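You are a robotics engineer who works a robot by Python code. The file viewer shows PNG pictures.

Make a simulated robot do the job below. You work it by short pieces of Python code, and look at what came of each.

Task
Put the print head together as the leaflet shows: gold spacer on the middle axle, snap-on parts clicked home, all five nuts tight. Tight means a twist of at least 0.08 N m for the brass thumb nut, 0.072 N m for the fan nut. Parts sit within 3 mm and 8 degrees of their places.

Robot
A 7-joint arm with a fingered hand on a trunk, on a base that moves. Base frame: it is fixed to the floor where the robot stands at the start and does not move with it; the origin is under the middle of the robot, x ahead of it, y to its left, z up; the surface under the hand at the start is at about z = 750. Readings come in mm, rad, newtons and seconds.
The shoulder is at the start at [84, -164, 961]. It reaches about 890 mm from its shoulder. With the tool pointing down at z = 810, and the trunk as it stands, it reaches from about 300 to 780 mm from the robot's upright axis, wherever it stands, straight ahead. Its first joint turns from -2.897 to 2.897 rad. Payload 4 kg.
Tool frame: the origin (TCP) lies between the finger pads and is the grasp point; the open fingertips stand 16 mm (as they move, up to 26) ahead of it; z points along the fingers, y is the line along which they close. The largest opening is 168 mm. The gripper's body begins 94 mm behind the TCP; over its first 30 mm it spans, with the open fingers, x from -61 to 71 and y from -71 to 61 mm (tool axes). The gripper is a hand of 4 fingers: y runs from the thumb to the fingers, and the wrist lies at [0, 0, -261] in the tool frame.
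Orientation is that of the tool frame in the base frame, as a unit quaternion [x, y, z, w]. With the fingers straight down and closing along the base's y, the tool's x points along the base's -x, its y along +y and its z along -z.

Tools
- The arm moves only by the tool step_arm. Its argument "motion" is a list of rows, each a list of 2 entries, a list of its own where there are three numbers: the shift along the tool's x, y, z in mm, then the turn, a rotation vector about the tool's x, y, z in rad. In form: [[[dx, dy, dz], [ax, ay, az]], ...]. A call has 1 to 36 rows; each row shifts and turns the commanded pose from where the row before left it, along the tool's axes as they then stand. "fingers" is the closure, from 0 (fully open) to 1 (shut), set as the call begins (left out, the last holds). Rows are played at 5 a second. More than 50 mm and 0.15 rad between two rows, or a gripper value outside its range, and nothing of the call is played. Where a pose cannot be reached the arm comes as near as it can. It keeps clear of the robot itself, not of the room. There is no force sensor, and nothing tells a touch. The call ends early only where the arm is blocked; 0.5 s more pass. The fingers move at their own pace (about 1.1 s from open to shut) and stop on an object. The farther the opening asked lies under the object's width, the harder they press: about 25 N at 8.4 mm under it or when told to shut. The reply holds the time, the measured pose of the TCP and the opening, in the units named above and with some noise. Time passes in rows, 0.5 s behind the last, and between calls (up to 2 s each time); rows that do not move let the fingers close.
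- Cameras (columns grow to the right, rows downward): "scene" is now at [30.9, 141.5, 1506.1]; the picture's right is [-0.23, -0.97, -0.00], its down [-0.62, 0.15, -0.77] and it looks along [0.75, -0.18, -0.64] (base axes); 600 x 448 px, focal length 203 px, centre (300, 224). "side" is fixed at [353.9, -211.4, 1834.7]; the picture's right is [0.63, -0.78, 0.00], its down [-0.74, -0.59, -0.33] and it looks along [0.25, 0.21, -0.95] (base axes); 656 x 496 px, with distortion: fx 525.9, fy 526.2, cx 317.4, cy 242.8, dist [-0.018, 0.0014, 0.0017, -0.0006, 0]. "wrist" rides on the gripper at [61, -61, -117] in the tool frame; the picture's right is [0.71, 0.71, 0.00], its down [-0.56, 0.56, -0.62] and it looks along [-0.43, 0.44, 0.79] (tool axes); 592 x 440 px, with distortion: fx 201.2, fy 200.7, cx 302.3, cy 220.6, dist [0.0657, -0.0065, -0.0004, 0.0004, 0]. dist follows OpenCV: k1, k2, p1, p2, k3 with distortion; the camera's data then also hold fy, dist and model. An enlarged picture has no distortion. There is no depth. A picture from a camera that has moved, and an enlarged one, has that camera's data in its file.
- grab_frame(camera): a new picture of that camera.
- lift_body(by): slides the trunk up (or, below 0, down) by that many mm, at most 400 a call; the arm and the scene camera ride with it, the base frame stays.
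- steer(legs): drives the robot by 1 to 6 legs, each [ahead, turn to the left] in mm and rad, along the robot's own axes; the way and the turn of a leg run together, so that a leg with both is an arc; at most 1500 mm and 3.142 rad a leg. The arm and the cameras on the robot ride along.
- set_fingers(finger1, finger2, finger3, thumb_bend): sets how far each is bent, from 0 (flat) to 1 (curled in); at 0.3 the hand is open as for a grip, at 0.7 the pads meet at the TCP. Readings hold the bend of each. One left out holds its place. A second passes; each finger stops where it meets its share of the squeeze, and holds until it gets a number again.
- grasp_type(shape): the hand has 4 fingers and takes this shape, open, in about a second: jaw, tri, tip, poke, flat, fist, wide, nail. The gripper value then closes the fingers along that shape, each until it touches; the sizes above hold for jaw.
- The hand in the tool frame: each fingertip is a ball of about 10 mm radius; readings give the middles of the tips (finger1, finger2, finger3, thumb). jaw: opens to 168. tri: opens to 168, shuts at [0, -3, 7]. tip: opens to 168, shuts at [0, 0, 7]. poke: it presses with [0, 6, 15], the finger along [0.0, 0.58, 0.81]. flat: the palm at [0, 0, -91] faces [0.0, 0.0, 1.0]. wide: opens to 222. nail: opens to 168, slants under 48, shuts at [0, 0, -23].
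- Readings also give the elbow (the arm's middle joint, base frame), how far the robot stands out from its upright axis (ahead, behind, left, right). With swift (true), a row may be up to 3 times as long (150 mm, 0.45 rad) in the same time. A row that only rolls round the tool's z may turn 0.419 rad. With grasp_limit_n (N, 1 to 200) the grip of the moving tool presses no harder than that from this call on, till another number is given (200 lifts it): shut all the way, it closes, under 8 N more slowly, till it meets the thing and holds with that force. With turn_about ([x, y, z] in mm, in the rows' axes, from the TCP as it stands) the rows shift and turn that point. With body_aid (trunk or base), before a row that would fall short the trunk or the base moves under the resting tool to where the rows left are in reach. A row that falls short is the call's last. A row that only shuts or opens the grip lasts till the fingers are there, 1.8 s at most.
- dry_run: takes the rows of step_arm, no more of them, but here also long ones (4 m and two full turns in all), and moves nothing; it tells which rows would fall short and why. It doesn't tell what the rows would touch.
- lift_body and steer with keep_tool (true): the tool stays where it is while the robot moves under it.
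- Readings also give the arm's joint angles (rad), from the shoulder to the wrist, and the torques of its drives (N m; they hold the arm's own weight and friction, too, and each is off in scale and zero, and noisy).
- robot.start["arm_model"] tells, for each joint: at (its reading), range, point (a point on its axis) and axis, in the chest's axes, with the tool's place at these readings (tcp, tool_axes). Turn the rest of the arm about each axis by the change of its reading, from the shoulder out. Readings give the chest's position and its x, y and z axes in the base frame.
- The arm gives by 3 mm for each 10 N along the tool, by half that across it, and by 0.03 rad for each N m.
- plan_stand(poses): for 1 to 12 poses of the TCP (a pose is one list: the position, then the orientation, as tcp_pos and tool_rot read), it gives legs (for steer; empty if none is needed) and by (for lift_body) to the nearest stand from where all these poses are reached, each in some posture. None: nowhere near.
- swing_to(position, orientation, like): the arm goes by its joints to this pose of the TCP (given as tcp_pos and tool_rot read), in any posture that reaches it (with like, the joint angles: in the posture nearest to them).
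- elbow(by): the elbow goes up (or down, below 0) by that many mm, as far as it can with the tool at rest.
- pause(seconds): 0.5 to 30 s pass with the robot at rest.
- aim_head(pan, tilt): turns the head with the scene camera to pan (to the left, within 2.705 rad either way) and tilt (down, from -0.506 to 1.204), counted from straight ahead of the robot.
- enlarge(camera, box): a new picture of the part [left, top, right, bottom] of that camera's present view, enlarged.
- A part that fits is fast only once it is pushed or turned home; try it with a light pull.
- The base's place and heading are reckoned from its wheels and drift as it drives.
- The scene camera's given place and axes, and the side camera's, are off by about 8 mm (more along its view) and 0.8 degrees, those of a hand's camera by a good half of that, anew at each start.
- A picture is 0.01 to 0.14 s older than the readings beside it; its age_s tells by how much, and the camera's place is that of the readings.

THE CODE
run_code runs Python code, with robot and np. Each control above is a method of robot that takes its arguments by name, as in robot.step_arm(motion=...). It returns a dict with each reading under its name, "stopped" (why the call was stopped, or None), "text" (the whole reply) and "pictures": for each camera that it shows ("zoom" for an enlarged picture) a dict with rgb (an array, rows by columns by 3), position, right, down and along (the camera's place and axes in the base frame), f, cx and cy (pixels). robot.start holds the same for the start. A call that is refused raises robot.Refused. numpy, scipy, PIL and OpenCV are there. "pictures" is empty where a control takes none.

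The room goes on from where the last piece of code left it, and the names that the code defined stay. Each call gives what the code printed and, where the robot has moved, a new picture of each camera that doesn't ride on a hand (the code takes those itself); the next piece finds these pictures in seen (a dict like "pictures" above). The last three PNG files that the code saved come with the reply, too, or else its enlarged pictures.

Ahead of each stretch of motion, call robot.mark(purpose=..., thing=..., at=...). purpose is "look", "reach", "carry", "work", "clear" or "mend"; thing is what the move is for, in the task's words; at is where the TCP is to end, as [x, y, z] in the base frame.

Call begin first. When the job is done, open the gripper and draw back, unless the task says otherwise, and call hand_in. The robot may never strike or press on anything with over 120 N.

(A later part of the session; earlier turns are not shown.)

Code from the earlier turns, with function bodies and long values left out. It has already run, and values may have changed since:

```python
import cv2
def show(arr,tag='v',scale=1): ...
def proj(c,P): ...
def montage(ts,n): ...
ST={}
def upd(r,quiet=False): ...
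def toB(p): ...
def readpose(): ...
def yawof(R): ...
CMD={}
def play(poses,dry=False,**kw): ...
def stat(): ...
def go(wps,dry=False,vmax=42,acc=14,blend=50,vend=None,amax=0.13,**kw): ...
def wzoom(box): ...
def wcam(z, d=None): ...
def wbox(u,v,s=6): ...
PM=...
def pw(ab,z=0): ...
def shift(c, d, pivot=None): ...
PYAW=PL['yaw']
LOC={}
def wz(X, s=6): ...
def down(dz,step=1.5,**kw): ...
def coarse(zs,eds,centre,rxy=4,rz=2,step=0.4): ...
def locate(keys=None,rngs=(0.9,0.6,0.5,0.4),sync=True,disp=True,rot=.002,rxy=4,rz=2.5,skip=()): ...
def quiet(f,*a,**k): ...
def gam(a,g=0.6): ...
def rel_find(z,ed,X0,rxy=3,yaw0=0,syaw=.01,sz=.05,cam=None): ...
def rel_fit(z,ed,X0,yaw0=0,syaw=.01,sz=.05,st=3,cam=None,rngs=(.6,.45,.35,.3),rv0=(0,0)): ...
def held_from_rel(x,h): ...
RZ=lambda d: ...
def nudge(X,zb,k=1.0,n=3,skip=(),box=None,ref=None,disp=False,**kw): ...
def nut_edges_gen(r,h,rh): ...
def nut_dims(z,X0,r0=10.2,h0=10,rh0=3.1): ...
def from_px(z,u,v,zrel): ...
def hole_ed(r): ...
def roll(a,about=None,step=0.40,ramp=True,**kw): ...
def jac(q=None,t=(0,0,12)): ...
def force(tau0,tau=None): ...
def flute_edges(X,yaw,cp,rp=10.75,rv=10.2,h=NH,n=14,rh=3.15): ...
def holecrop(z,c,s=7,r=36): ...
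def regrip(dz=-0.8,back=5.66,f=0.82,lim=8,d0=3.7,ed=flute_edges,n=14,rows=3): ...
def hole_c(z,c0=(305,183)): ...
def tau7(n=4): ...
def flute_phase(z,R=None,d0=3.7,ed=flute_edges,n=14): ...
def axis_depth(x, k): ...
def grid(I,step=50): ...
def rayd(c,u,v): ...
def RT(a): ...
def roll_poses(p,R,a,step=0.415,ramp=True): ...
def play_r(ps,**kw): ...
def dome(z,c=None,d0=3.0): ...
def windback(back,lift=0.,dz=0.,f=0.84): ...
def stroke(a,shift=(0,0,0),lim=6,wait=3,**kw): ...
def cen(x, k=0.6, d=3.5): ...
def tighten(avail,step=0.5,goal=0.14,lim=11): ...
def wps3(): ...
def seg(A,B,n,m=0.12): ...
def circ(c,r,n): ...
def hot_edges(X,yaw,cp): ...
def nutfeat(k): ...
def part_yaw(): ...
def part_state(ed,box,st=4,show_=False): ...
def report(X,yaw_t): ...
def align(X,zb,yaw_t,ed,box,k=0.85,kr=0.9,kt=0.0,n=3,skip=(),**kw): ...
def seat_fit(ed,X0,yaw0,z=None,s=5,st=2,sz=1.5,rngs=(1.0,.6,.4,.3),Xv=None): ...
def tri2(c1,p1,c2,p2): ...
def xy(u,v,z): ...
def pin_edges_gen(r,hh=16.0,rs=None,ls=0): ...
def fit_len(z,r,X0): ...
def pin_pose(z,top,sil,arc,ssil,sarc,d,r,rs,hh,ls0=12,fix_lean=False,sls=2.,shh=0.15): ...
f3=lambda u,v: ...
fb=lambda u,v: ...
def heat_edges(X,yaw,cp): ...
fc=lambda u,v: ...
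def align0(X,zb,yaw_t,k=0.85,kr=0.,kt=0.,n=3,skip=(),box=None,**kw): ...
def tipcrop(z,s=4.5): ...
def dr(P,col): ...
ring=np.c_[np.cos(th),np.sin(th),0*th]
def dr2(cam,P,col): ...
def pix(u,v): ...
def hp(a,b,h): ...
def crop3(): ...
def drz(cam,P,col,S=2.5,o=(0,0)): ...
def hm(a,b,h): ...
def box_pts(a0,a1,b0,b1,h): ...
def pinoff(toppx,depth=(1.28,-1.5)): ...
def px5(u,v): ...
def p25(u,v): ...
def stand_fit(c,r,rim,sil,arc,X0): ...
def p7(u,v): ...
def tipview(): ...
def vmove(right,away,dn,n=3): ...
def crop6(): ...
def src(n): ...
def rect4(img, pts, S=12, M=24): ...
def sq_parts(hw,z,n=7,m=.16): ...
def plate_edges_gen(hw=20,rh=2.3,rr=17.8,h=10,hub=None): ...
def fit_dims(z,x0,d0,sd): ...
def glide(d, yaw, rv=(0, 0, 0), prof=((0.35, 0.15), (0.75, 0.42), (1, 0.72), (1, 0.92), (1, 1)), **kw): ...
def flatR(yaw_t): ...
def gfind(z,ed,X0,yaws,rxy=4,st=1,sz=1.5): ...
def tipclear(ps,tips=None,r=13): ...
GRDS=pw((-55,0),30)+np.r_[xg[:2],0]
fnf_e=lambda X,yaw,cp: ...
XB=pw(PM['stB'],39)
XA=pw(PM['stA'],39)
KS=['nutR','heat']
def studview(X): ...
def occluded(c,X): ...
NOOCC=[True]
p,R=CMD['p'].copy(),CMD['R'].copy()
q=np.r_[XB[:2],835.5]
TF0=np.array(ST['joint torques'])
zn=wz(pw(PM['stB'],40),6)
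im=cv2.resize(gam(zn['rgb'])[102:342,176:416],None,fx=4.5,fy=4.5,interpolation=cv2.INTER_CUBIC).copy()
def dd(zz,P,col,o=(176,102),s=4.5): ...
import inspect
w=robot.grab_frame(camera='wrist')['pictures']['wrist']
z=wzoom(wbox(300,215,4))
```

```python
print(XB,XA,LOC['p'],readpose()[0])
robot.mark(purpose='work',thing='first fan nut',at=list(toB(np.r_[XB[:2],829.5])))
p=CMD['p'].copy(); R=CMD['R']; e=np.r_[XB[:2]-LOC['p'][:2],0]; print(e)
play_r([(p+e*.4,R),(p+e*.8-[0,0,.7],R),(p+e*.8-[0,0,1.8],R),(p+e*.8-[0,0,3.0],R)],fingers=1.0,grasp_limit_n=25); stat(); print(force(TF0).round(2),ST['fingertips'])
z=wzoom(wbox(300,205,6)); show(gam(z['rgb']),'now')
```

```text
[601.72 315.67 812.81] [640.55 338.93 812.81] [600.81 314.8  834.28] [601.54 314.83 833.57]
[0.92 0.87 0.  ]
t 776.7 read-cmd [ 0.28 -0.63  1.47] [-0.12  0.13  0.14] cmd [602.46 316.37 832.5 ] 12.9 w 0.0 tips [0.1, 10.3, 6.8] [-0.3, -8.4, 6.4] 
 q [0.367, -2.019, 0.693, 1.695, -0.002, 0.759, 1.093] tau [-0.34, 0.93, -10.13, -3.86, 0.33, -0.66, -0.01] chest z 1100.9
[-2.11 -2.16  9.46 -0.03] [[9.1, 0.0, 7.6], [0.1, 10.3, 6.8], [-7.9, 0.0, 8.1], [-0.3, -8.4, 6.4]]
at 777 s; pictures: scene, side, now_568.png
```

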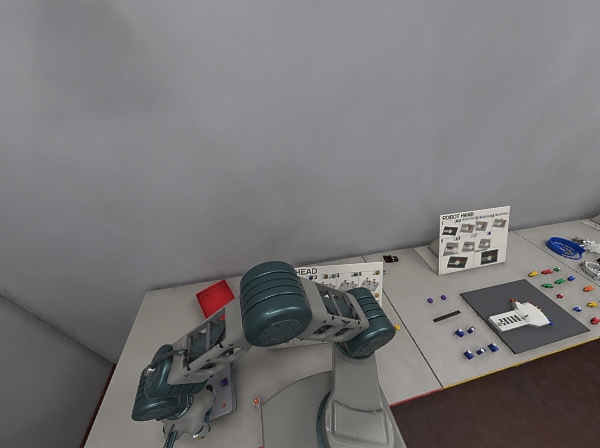

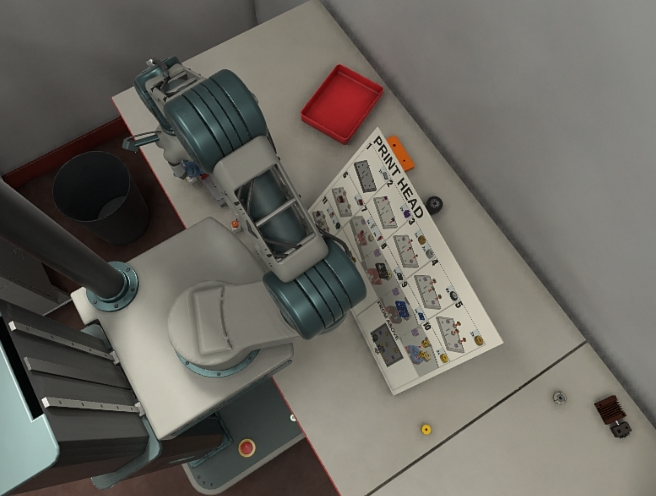

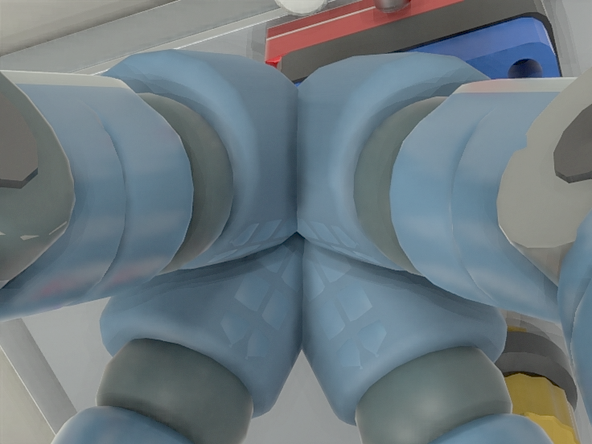

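```python
p=CMD['p'].copy(); R=CMD['R']
play_r(roll_poses(p,R,1.7)); stat(); print(force(TF0).round(2),ST['fingertips'],readpose()[0])
```

```text
t 778.4 read-cmd [ 1.78 -0.43  1.77] [-0.18  0.09  0.17] cmd [602.46 316.37 832.5 ] -84.5 w 0.0 tips [0.1, 10.3, 6.8] [-0.3, -8.4, 6.4] 
 q [0.433, -2.075, 0.724, 1.637, -0.002, 0.787, 2.782] tau [-1.33, -1.08, -11.26, -3.17, -0.45, -0.2, 0.01] chest z 1101.2
[ 1.61 -0.99  6.51 -0.01] [[9.1, 0.0, 7.6], [0.1, 10.3, 6.8], [-7.9, 0.0, 8.1], [-0.3, -8.4, 6.4]] [604.24 315.94 834.27]
at 778 s; pictures: scene, side
```

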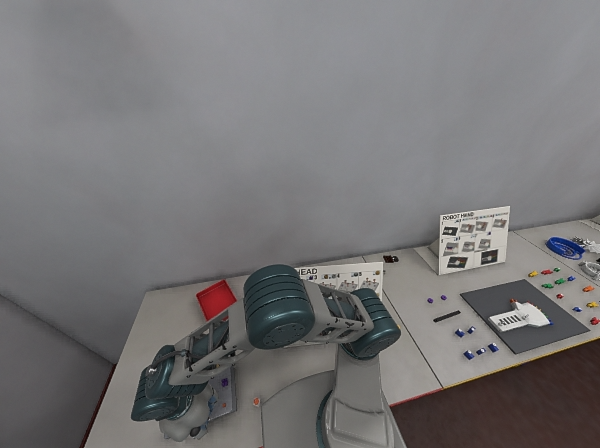

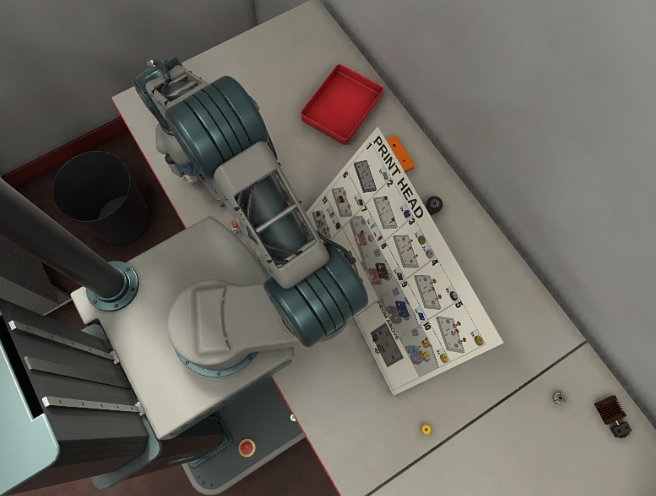

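```python
p=CMD['p'].copy(); R=CMD['R']; up=np.array([-0.7,-0.7,3.5])
ps=[(p+up*.5,R),(p+up,R)]+roll_poses(p+up,R,-5.6)
play_r(ps,fingers=0.87); stat(); print(force(TF0).round(2),ST['fingertips'],readpose()[0])
NOOCC[0]=False
locate(sync=False,skip=('axM','axL','axR','stB'))
z=wzoom(wbox(300,205,6)); show(gam(z['rgb']),'now')
```

```text
t 782.4 read-cmd [ 2.18 -0.63 -0.13] [-0.35  0.23  0.46] cmd [601.76 315.67 836.  ] -123.6 w 21.5 tips [-1.0, 20.3, 6.3] [-0.2, -20.4, 7.1] 
 q [0.143, -1.826, 0.593, 1.878, -0.003, 0.677, -2.78] tau [-0.04, -0.14, -12.61, -4.36, 0.0, -0.08, 0.07] chest z 1103.3
[-0.06 -0.33  2.43  0.05] [[21.6, 0.7, 7.3], [-1.0, 20.3, 6.3], [-22.2, 0.0, 6.7], [-0.2, -20.4, 7.1]] [603.94 315.03 835.87]
sight [600.32 313.93 835.69] yaw -123.43 tilt [-0.24 -0.38] | -cmd [-1.44 -1.74 -0.31] 0.19 | -read [-3.62 -1.11 -0.18] 
   fix [-3.37 -1.33  1.21  0.02  0.01 -0.23] sd [0.22 0.14 0.06] {'stA': 25, 'pegG': 27, 'clipR': 48, 'clipL': 46, 'nutM': 31, 'nutR': 32} rms 1.01
at 782 s; pictures: scene, side, loc_569.png, now_570.png
```

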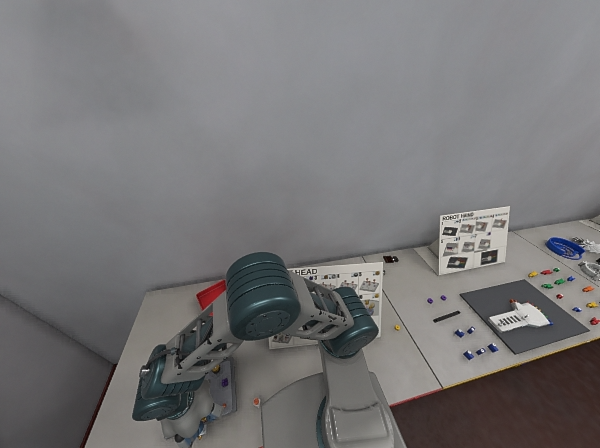

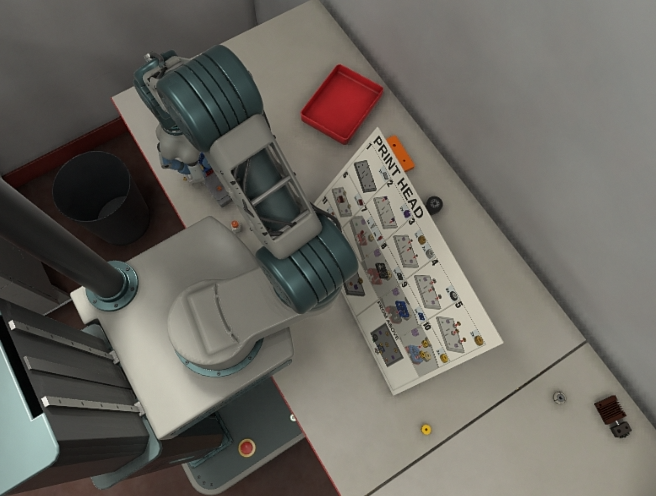

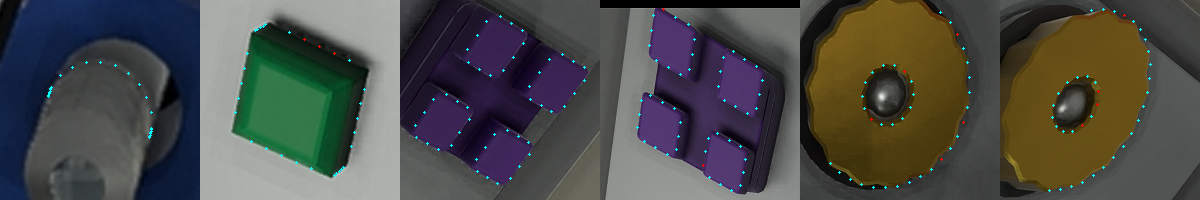

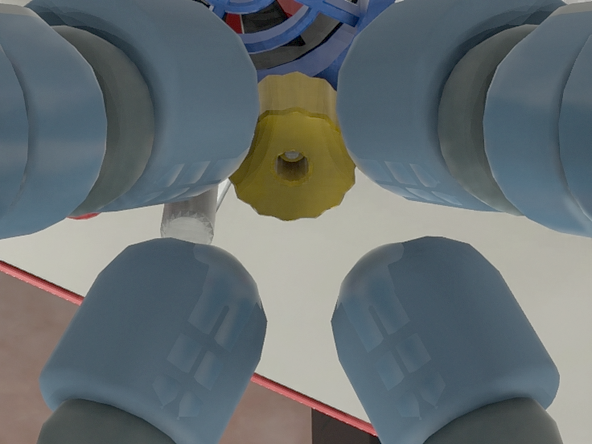

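```python
def nutlook(X,zt=None,z=None):
    z=z or wzoom(wbox(300,205,6)); c=shift(wcam(z),LOC['x'])
    X0=np.r_[X[:2],zt or 815.8]
    # fit hole rim at fixed height, free xy
    c0=coarse([c],[lambda cp:hole_ed(2.2)(X0,0,cp)],np.zeros(3),2.5,0,0.25) if False else 0
    u,v=proj(c,X0); u,v=int(u),int(v)
    im=cv2.resize(gam(z['rgb'])[v-50:v+50,u-75:u+75],None,fx=8,fy=8,interpolation=cv2.INTER_CUBIC).copy()
    def d_(P,col):
        for a,b in proj(c,P): cv2.circle(im,(int((a-(u-75)+.5)*8),int((b-(v-50)+.5)*8)),2,col,-1)
    d_(np.r_[X[:2],812.8]+ring*1,(255,0,0)); d_(X0+ring*2.2,(0,255,255)); d_(X0+ring*8.7,(0,255,255))
    return z,c,im
z,c,im=nutlook(XB,z=z); show(im,'nut')
```

```text
at 782 s; pictures: nut_571.png
```

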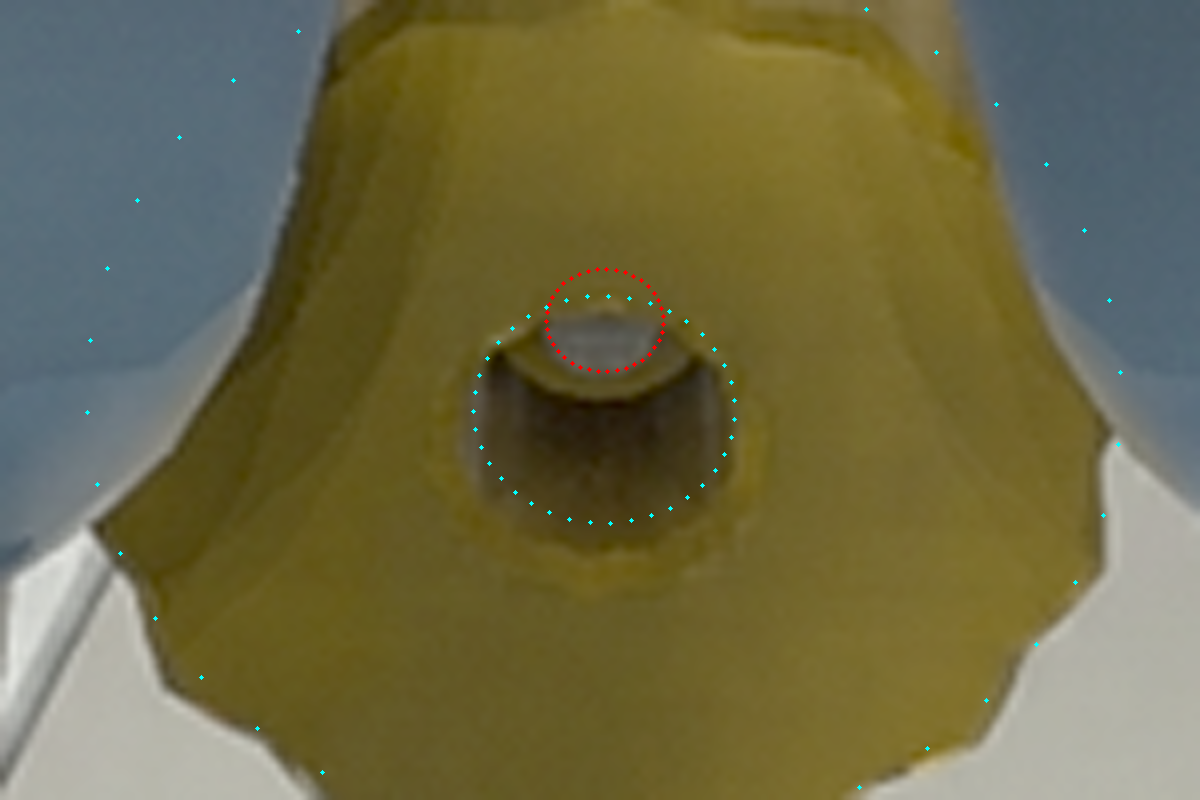

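```python
def cone_stroke(c0,c1,a,**kw):
    p,R=CMD['p'].copy(),CMD['R'].copy(); c0=np.array(c0,float); c1=np.array(c1,float)
    ps=[(np.r_[c0[:2],p[2]*.7+c0[2]*.3],R),(np.r_[c0[:2],p[2]*.25+c0[2]*.75],R),(c0,R)]
    rp=roll_poses(c0,R,a); n=len(rp)
    ps+=[(c0+(c1-c0)*(i+1)/n,Rr) for i,(q,Rr) in enumerate(rp)]
    play_r(ps,fingers=1.0,grasp_limit_n=25,**kw); print('yaw',round(yawof(CMD['R']),1),'F',force(TF0).round(2),'J7',ST['joint torques'][6],'q7',ST['joint angles'][6],'read',readpose()[0],'tips',ST['fingertips'])
def cone_back(back,lift=3.5,f=0.87,d=(0,0)):
    p=CMD['p'].copy(); R=CMD['R']; up=np.array([d[0],d[1],lift])
    play_r([(p+up*.5,R),(p+up,R)]+roll_poses(p+up,R,-back),fingers=f); print('F',force(TF0).round(2),'read',readpose()[0],'q7',ST['joint angles'][6])
cone_stroke((603.1,317.3,832.4),(602.2,316.5,831.8),5.6)
```

```text
yaw -84.5 F [ 2.56 -1.26  4.21  0.05] J7 0.07 q7 2.791 read [605.24 316.94 835.37] tips [[8.6, 0.5, 6.9], [0.1, 8.9, 6.7], [-9.1, -0.7, 7.6], [-0.6, -7.4, 6.6]]
at 786 s; pictures: scene, side
```

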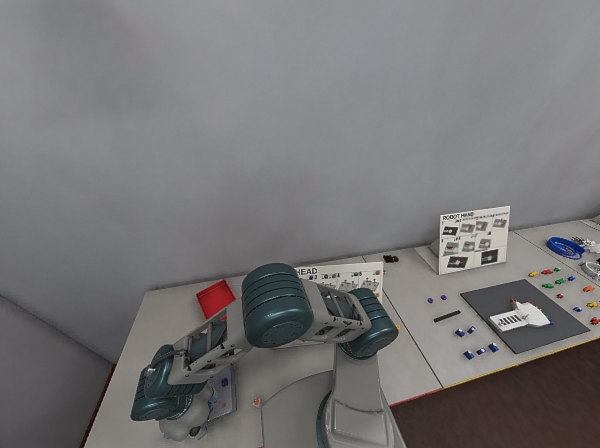

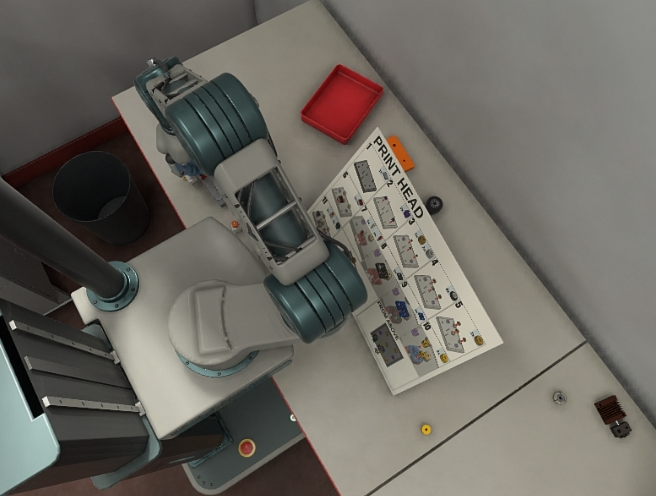

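```python
w=robot.grab_frame(camera='wrist')['pictures']['wrist']; zA=wzoom(wbox(300,205,4))
cone_back(5.6,lift=4.2,d=(0.5,0.5))
quiet(locate,sync=False,disp=False,skip=('axM','axL','axR','stB','stA')); print(LOC['p'],LOC['p']-CMD['p'],LOC['rms'])
z,c,im=nutlook(XB); show(im,'nut'); show(np.hstack([gam(zA['rgb']),gam(z['rgb'])]),'now')
```

```text
F [-0.3  -0.2   3.08  0.01] read [603.34 315.93 835.97] q7 -2.772
[599.98 315.77 835.33] [-2.72 -1.23 -0.67] 1.039450536734117
at 790 s; pictures: scene, side, loc_572.png, nut_573.png, now_574.png
```

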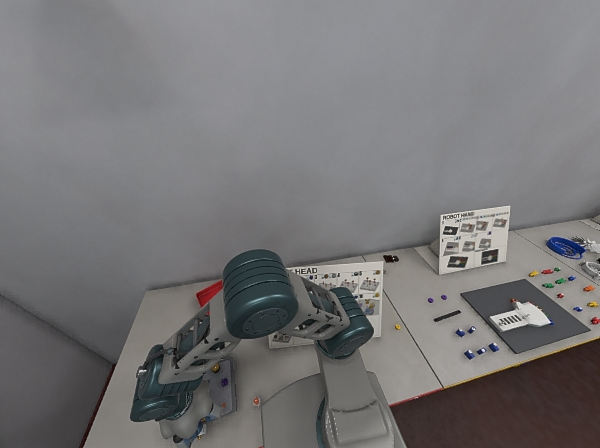

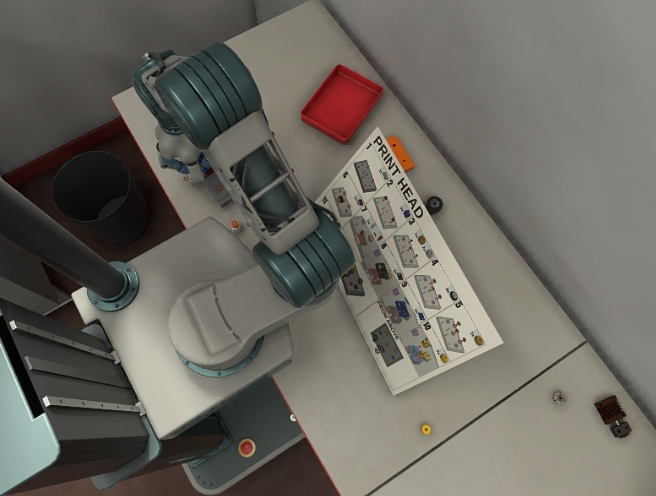

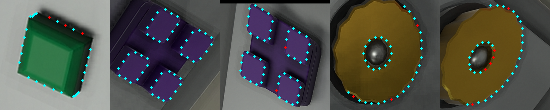

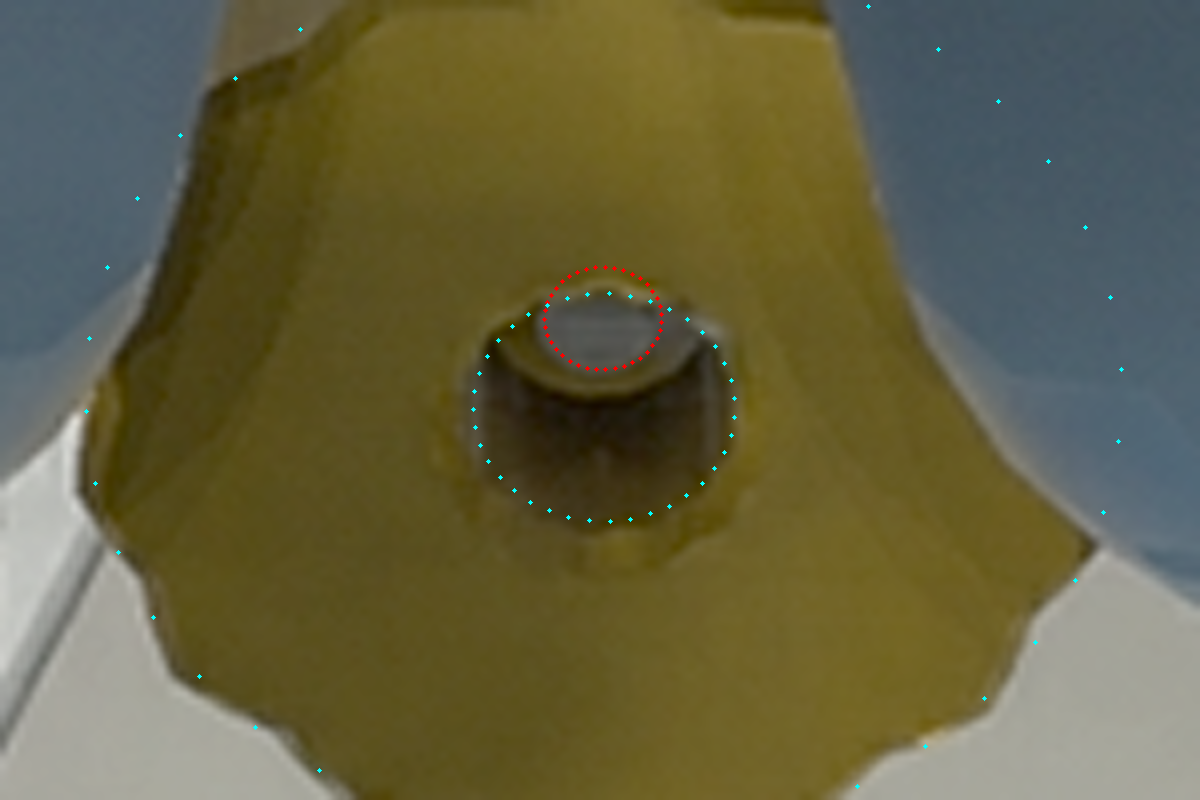

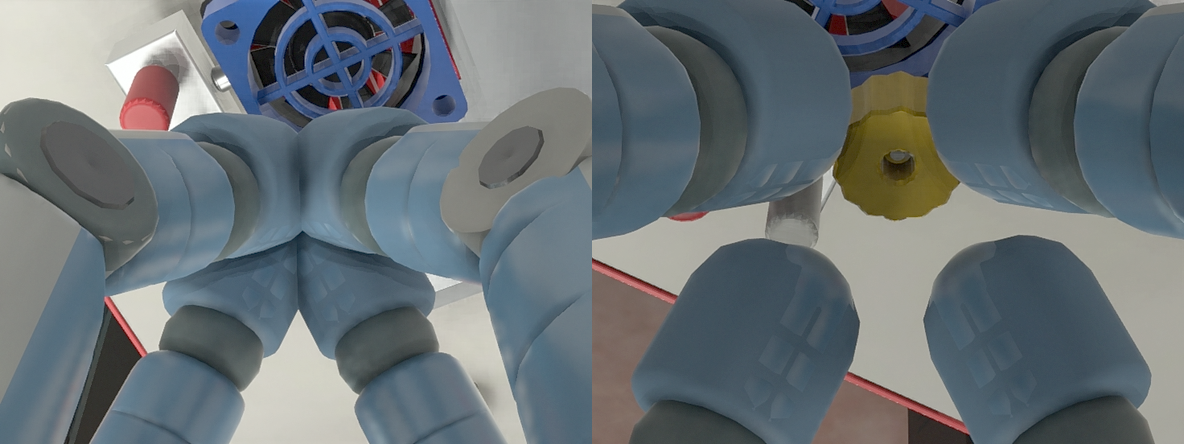

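```python
cone_stroke((603.5,317.0,832.4),(602.4,316.5,831.8),5.6)
t=ST['joint torques'][6]-0.03
cone_back(5.6,lift=3.8,d=(0.7,0.4))
quiet(locate,sync=False,disp=False,skip=('axM','axL','axR','stB','stA')); print(LOC['p'],LOC['p']-CMD['p'],LOC['rms'])
z,c,im1=nutlook(XB)
if t<0.06:
    cone_stroke((603.5,317.0,831.8),(602.4,316.5,831.2),5.6)
    cone_back(5.6,lift=3.8,d=(0.7,0.4))
    quiet(locate,sync=False,disp=False,skip=('axM','axL','axR','stB','stA')); print(LOC['p'],LOC['p']-CMD['p'],LOC['rms'])
    z,c,im=nutlook(XB); show(np.hstack([im1[:,200:1000],im[:,200:1000]]),'nut')
else: show(im1,'nut')
```

```text
yaw -84.5 F [ 0.36 -0.42  2.36  0.  ] J7 0.02 q7 2.789 read [602.54 315.03 833.37] tips [[9.6, 0.7, 7.4], [-0.1, 7.2, 7.0], [-10.3, 0.6, 7.2], [-0.1, -7.8, 8.4]]
F [-0.29 -0.22  3.1   0.04] read [602.44 315.53 836.07] q7 -2.775
[600.05 315.36 835.06] [-3.05 -1.54 -0.54] 1.0459566188775273
yaw -84.5 F [ 2.2  -1.39  0.27  0.05] J7 0.07 q7 2.796 read [603.64 316.54 832.57] tips [[9.3, -0.2, 7.6], [0.3, 9.5, 7.0], [-8.3, 0.0, 7.3], [-0.9, -9.0, 8.1]]
F [-0.26 -0.35  3.18  0.04] read [603.24 316.13 838.57] q7 -2.773
[599.51 315.26 836.64] [-3.59 -1.64  1.64] 1.0445932933063833
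at 806 s; pictures: scene, side, loc_575.png, loc_576.png, nut_577.png
```

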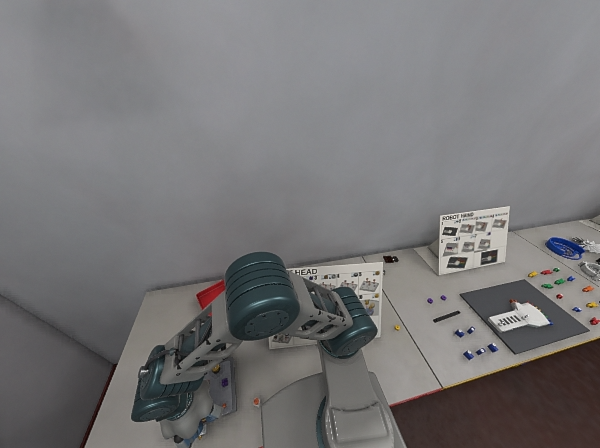

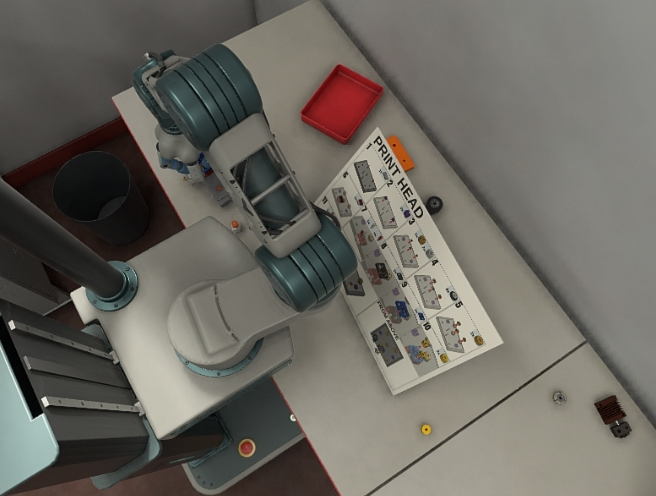

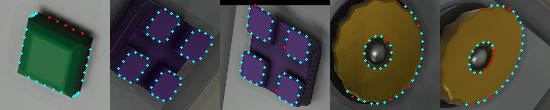

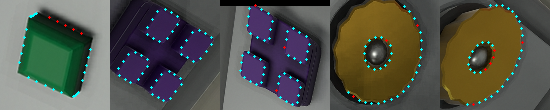

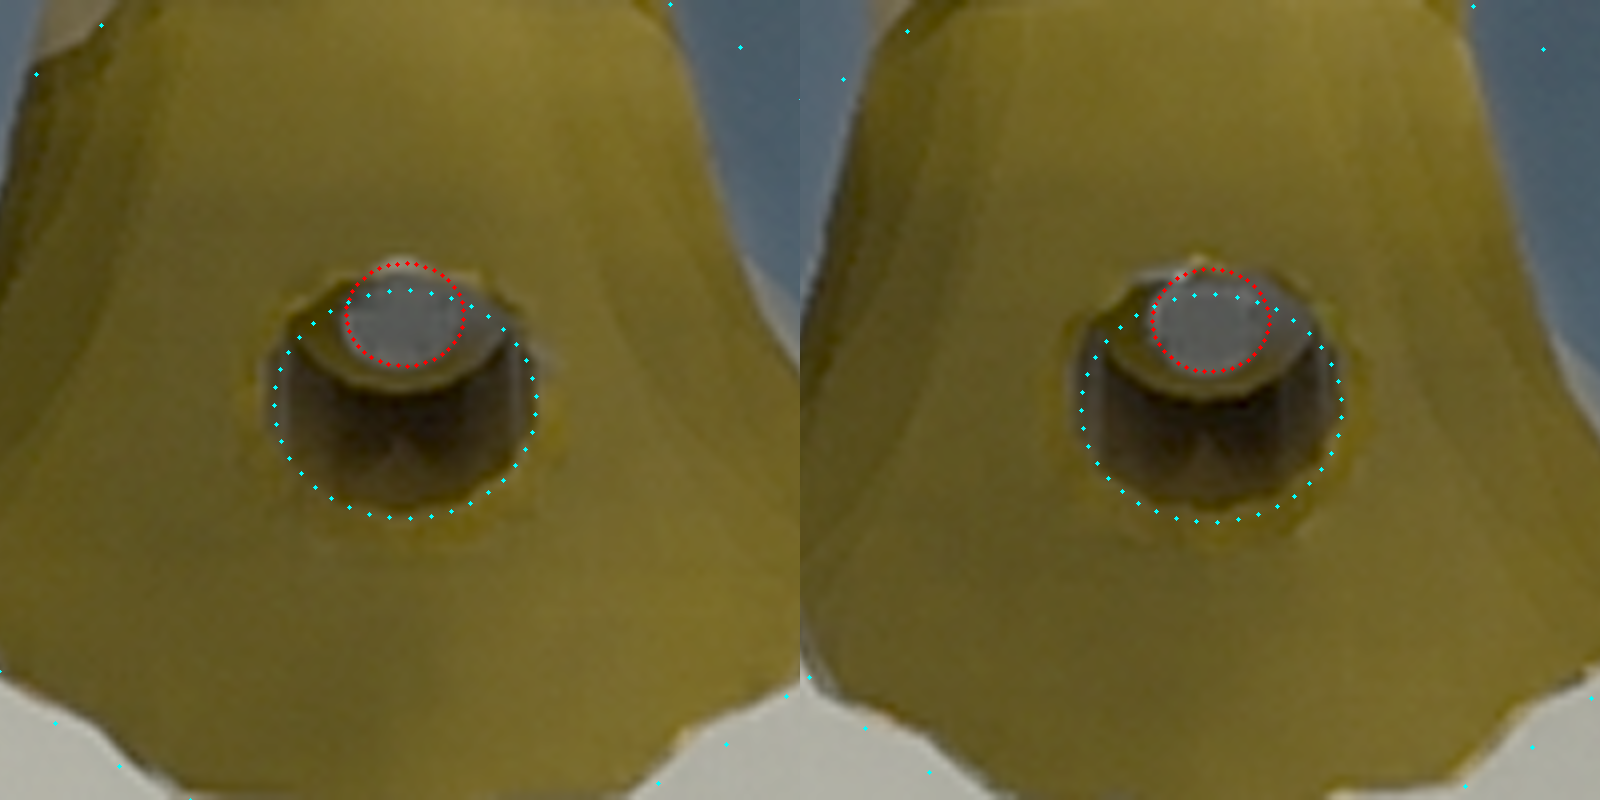

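```python
TFb=list(ST['joint torques']); print(CMD['p'],ST['chest position'])
p,R=CMD['p'].copy(),CMD['R'].copy(); c0=np.array([603.9,317.2,828.8])
play_r([(np.r_[c0[:2],p[2]*.7+c0[2]*.3],R),(np.r_[c0[:2],p[2]*.25+c0[2]*.75],R),(c0,R)],fingers=1.0,grasp_limit_n=25)
print('F',force(TFb).round(2),readpose()[0],ST['fingertips'],ST['joint torques'])
```

```text
[603.1 316.9 835. ] [316.8, 43.1, 1103.3]
F [ 1.09 -1.08  4.24 -0.02] [605.14 316.24 832.47] [[12.0, -0.1, 9.4], [0.0, 11.6, 6.9], [-12.0, -0.9, 8.1], [0.7, -10.1, 8.9]] [-1.13, -0.59, -10.85, -3.84, -0.3, -0.27, 0.04]
at 807 s; pictures: scene, side
```

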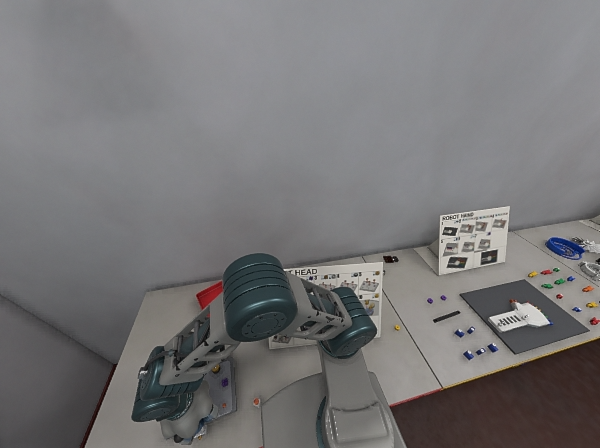

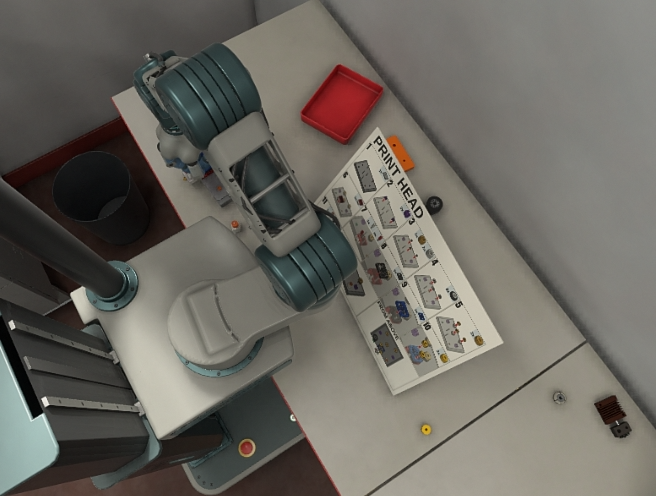

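```python
def cone_roll(c1,a,first=0.):
    c0,R=CMD['p'].copy()-[0,0,first],CMD['R'].copy(); c1=np.array(c1,float)
    rp=roll_poses(c0,R,a); n=len(rp)
    play_r([(c0+(c1-c0)*(i+1)/n,Rr) for i,(q,Rr) in enumerate(rp)],fingers=1.0); print('yaw',round(yawof(CMD['R']),1),'F',force(TF0).round(2),'J7',ST['joint torques'][6],'q7',ST['joint angles'][6],'read',readpose()[0],'tips',ST['fingertips'])
cone_roll((602.8,316.7,827.4),5.6,first=0.8)
print(tau7(3))
```

```text
yaw -84.5 F [ 2.05 -1.21  9.09  0.04] J7 0.06 q7 2.789 read [603.74 316.64 833.07] tips [[8.9, 0.3, 7.5], [0.2, 9.0, 7.3], [-9.0, 0.5, 6.9], [-0.1, -8.3, 8.1]]
(np.float64(0.03333333333333333), [0.06, 0.02, 0.02])
at 811 s; pictures: scene, side
```

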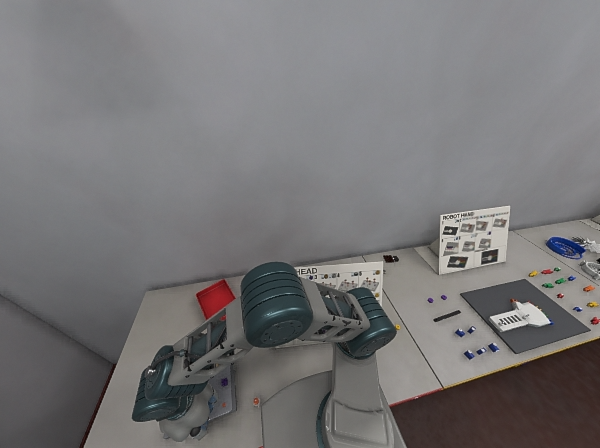

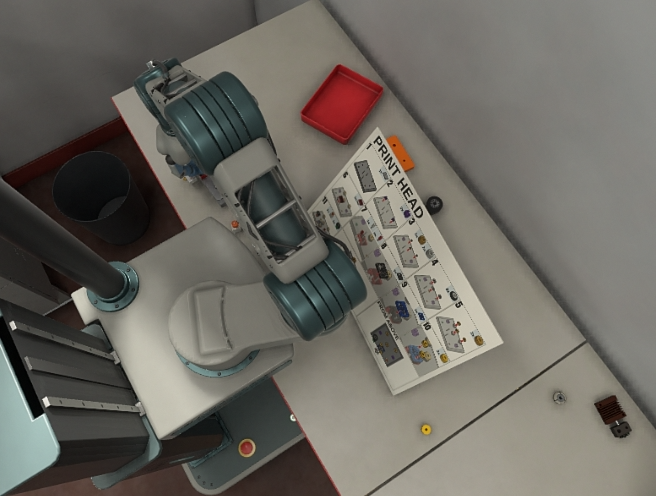

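```python
cone_back(5.6,lift=5.0,d=(0.9,0.5))
quiet(locate,sync=False,disp=False,skip=('axM','axL','axR','stB','stA')); print(LOC['p'],LOC['p']-CMD['p'],LOC['rms'])
im1=im; z,c,im=nutlook(XB); show(np.hstack([im1[:,200:1000],im[:,200:1000]]),'nut'); show(cv2.resize(gam(z['rgb'])[30:260,170:430],None,fx=4,fy=4,interpolation=cv2.INTER_CUBIC),'now')
```

```text
F [-0.08  0.23  2.81  0.06] read [603.14 315.63 834.77] q7 -2.768
[599.43 315.69 833.96] [-4.27 -1.51  1.56] 0.9757851861980418
at 815 s; pictures: scene, side, loc_578.png, nut_579.png, now_580.png
```

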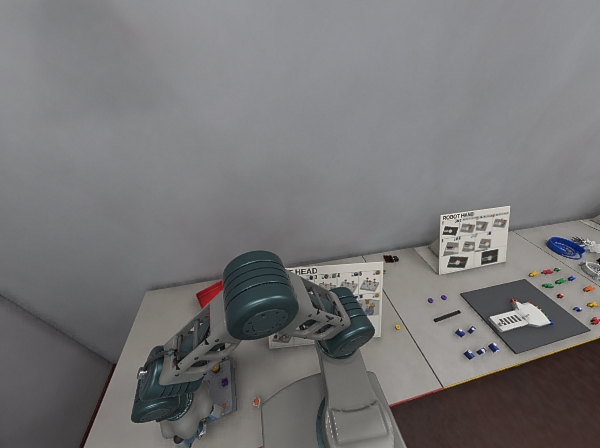

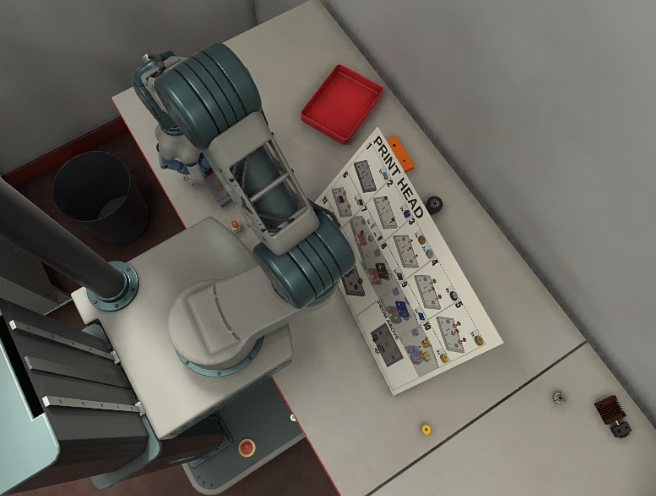

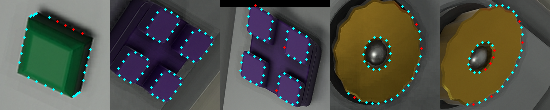

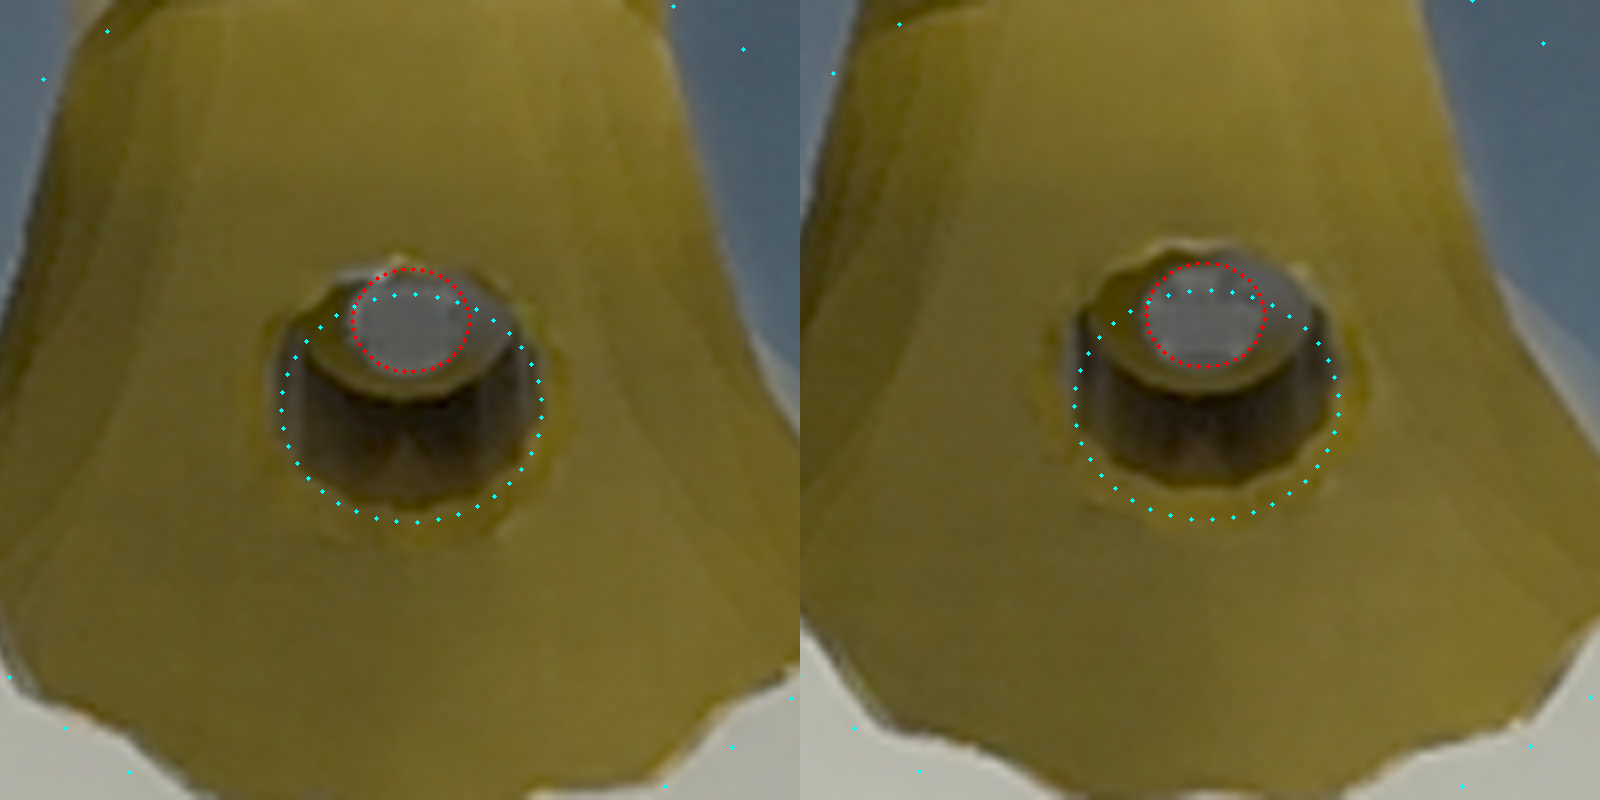

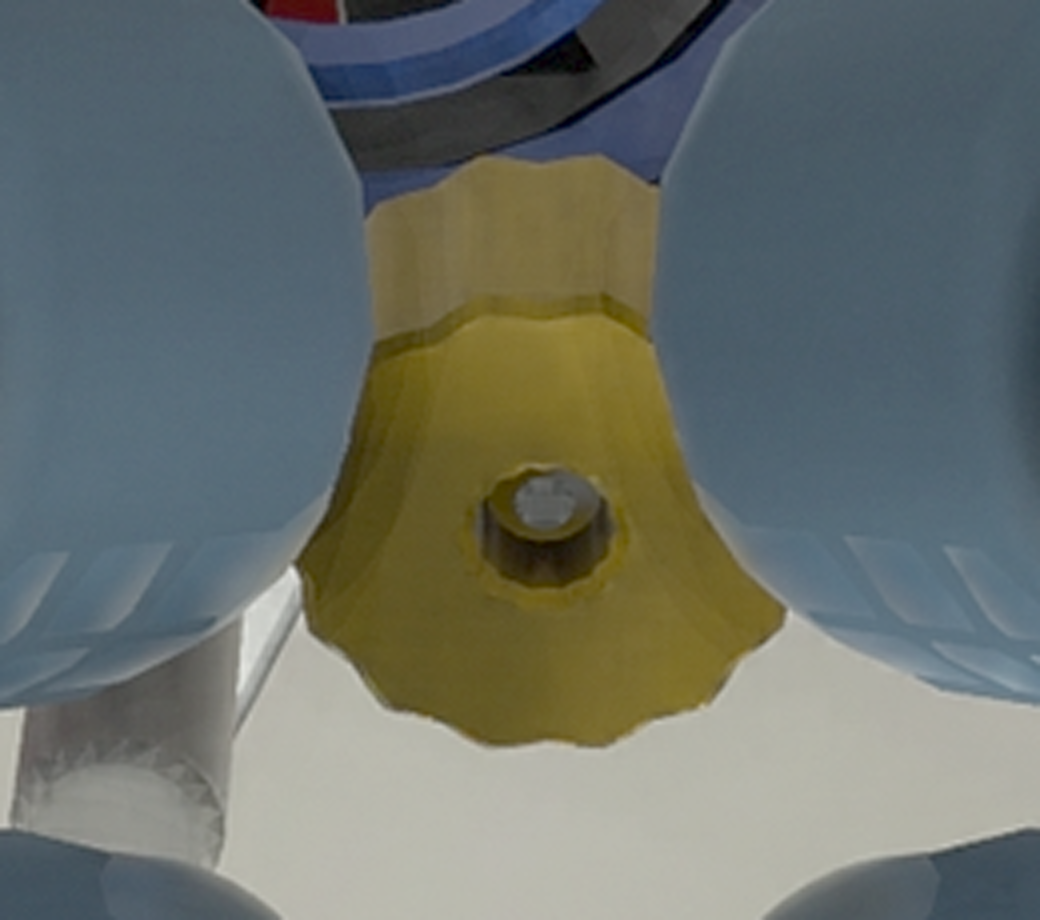

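```python
CMD['p']=LOC['p'].copy(); TFb=list(ST['joint torques'])
p,R=CMD['p'].copy(),CMD['R'].copy(); c0=np.r_[XB[:2],828.6]
ps=[(np.r_[c0[:2],p[2]],R),(np.r_[c0[:2],p[2]*.5+c0[2]*.5],R),(c0,R)]
rp=roll_poses(c0,R,3.6); n=len(rp); c1=c0+[-0.7,-0.3,-0.4]
ps+=[(c0+(c1-c0)*(i+1)/n,Rr) for i,(q,Rr) in enumerate(rp)]
play_r(ps,fingers=1.0,grasp_limit_n=25)
def rep(): print('yaw',round(yawof(CMD['R']),1),'F',force(TF0).round(2),'J7',ST['joint torques'][6],'q7',ST['joint angles'][6],'read',readpose()[0],'tips',ST['fingertips'])
rep()
for k in range(3):
    if ST['joint torques'][6]>0.09: break
    p,R=CMD['p'].copy(),CMD['R'].copy(); rp=roll_poses(p,R,0.66,step=0.34,ramp=False)
    play_r([(p+np.array([-.13,-.07,-.1])*(i+1)/len(rp),Rr) for i,(q,Rr) in enumerate(rp)]); rep()
```

```text
yaw 30.1 F [-1.63 -1.79  4.75  0.05] J7 0.07 q7 0.803 read [603.74 315.14 831.37] tips [[8.2, 0.2, 6.4], [0.2, 9.6, 6.8], [-8.8, -0.1, 7.3], [0.0, -8.5, 5.5]]
yaw -7.7 F [-0.89 -2.34  5.87  0.05] J7 0.07 q7 1.461 read [603.64 315.54 831.27] tips [[8.2, 0.2, 6.4], [0.2, 9.6, 6.8], [-8.8, -0.1, 7.3], [0.0, -8.5, 5.5]]
yaw -45.5 F [-1.24 -2.24  5.06  0.04] J7 0.06 q7 2.114 read [604.64 314.94 831.17] tips [[8.2, 0.2, 6.4], [0.2, 9.6, 6.8], [-8.8, -0.1, 7.3], [0.0, -8.5, 5.5]]
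yaw -83.3 F [-1.02 -2.32  5.44  0.02] J7 0.04 q7 2.768 read [604.84 314.74 831.07] tips [[8.2, 0.2, 6.4], [0.2, 9.6, 6.8], [-8.8, -0.1, 7.3], [0.0, -8.5, 5.5]]
at 821 s; pictures: scene, side
```

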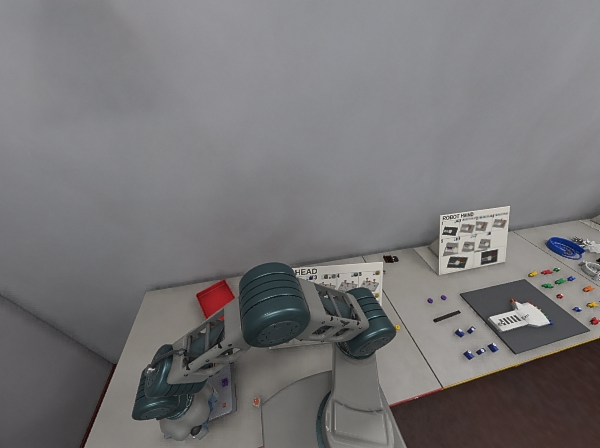

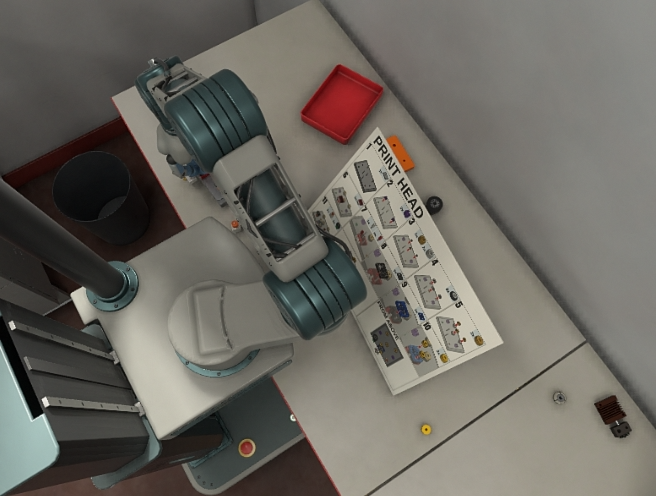

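```python
cone_back(5.58,lift=4.5,d=(1.1,0.5))
quiet(locate,sync=False,disp=False,skip=('axM','axL','axR','stB','stA')); print(LOC['p'],LOC['p']-CMD['p'],LOC['rms'])
im1=im; z,c,im=nutlook(XB); show(np.hstack([im1[:,200:1000],im[:,200:1000]]),'nut'); show(cv2.resize(gam(z['rgb'])[30:260,170:430],None,fx=4,fy=4,interpolation=cv2.INTER_CUBIC),'now')
```

```text
F [-0.74 -0.55  3.31  0.05] read [604.84 317.44 833.07] q7 -2.779
[602.46 315.36 832.54] [ 0.73 -0.3   0.14] 1.0443966384139807
at 824 s; pictures: scene, side, loc_581.png, nut_582.png, now_583.png
```

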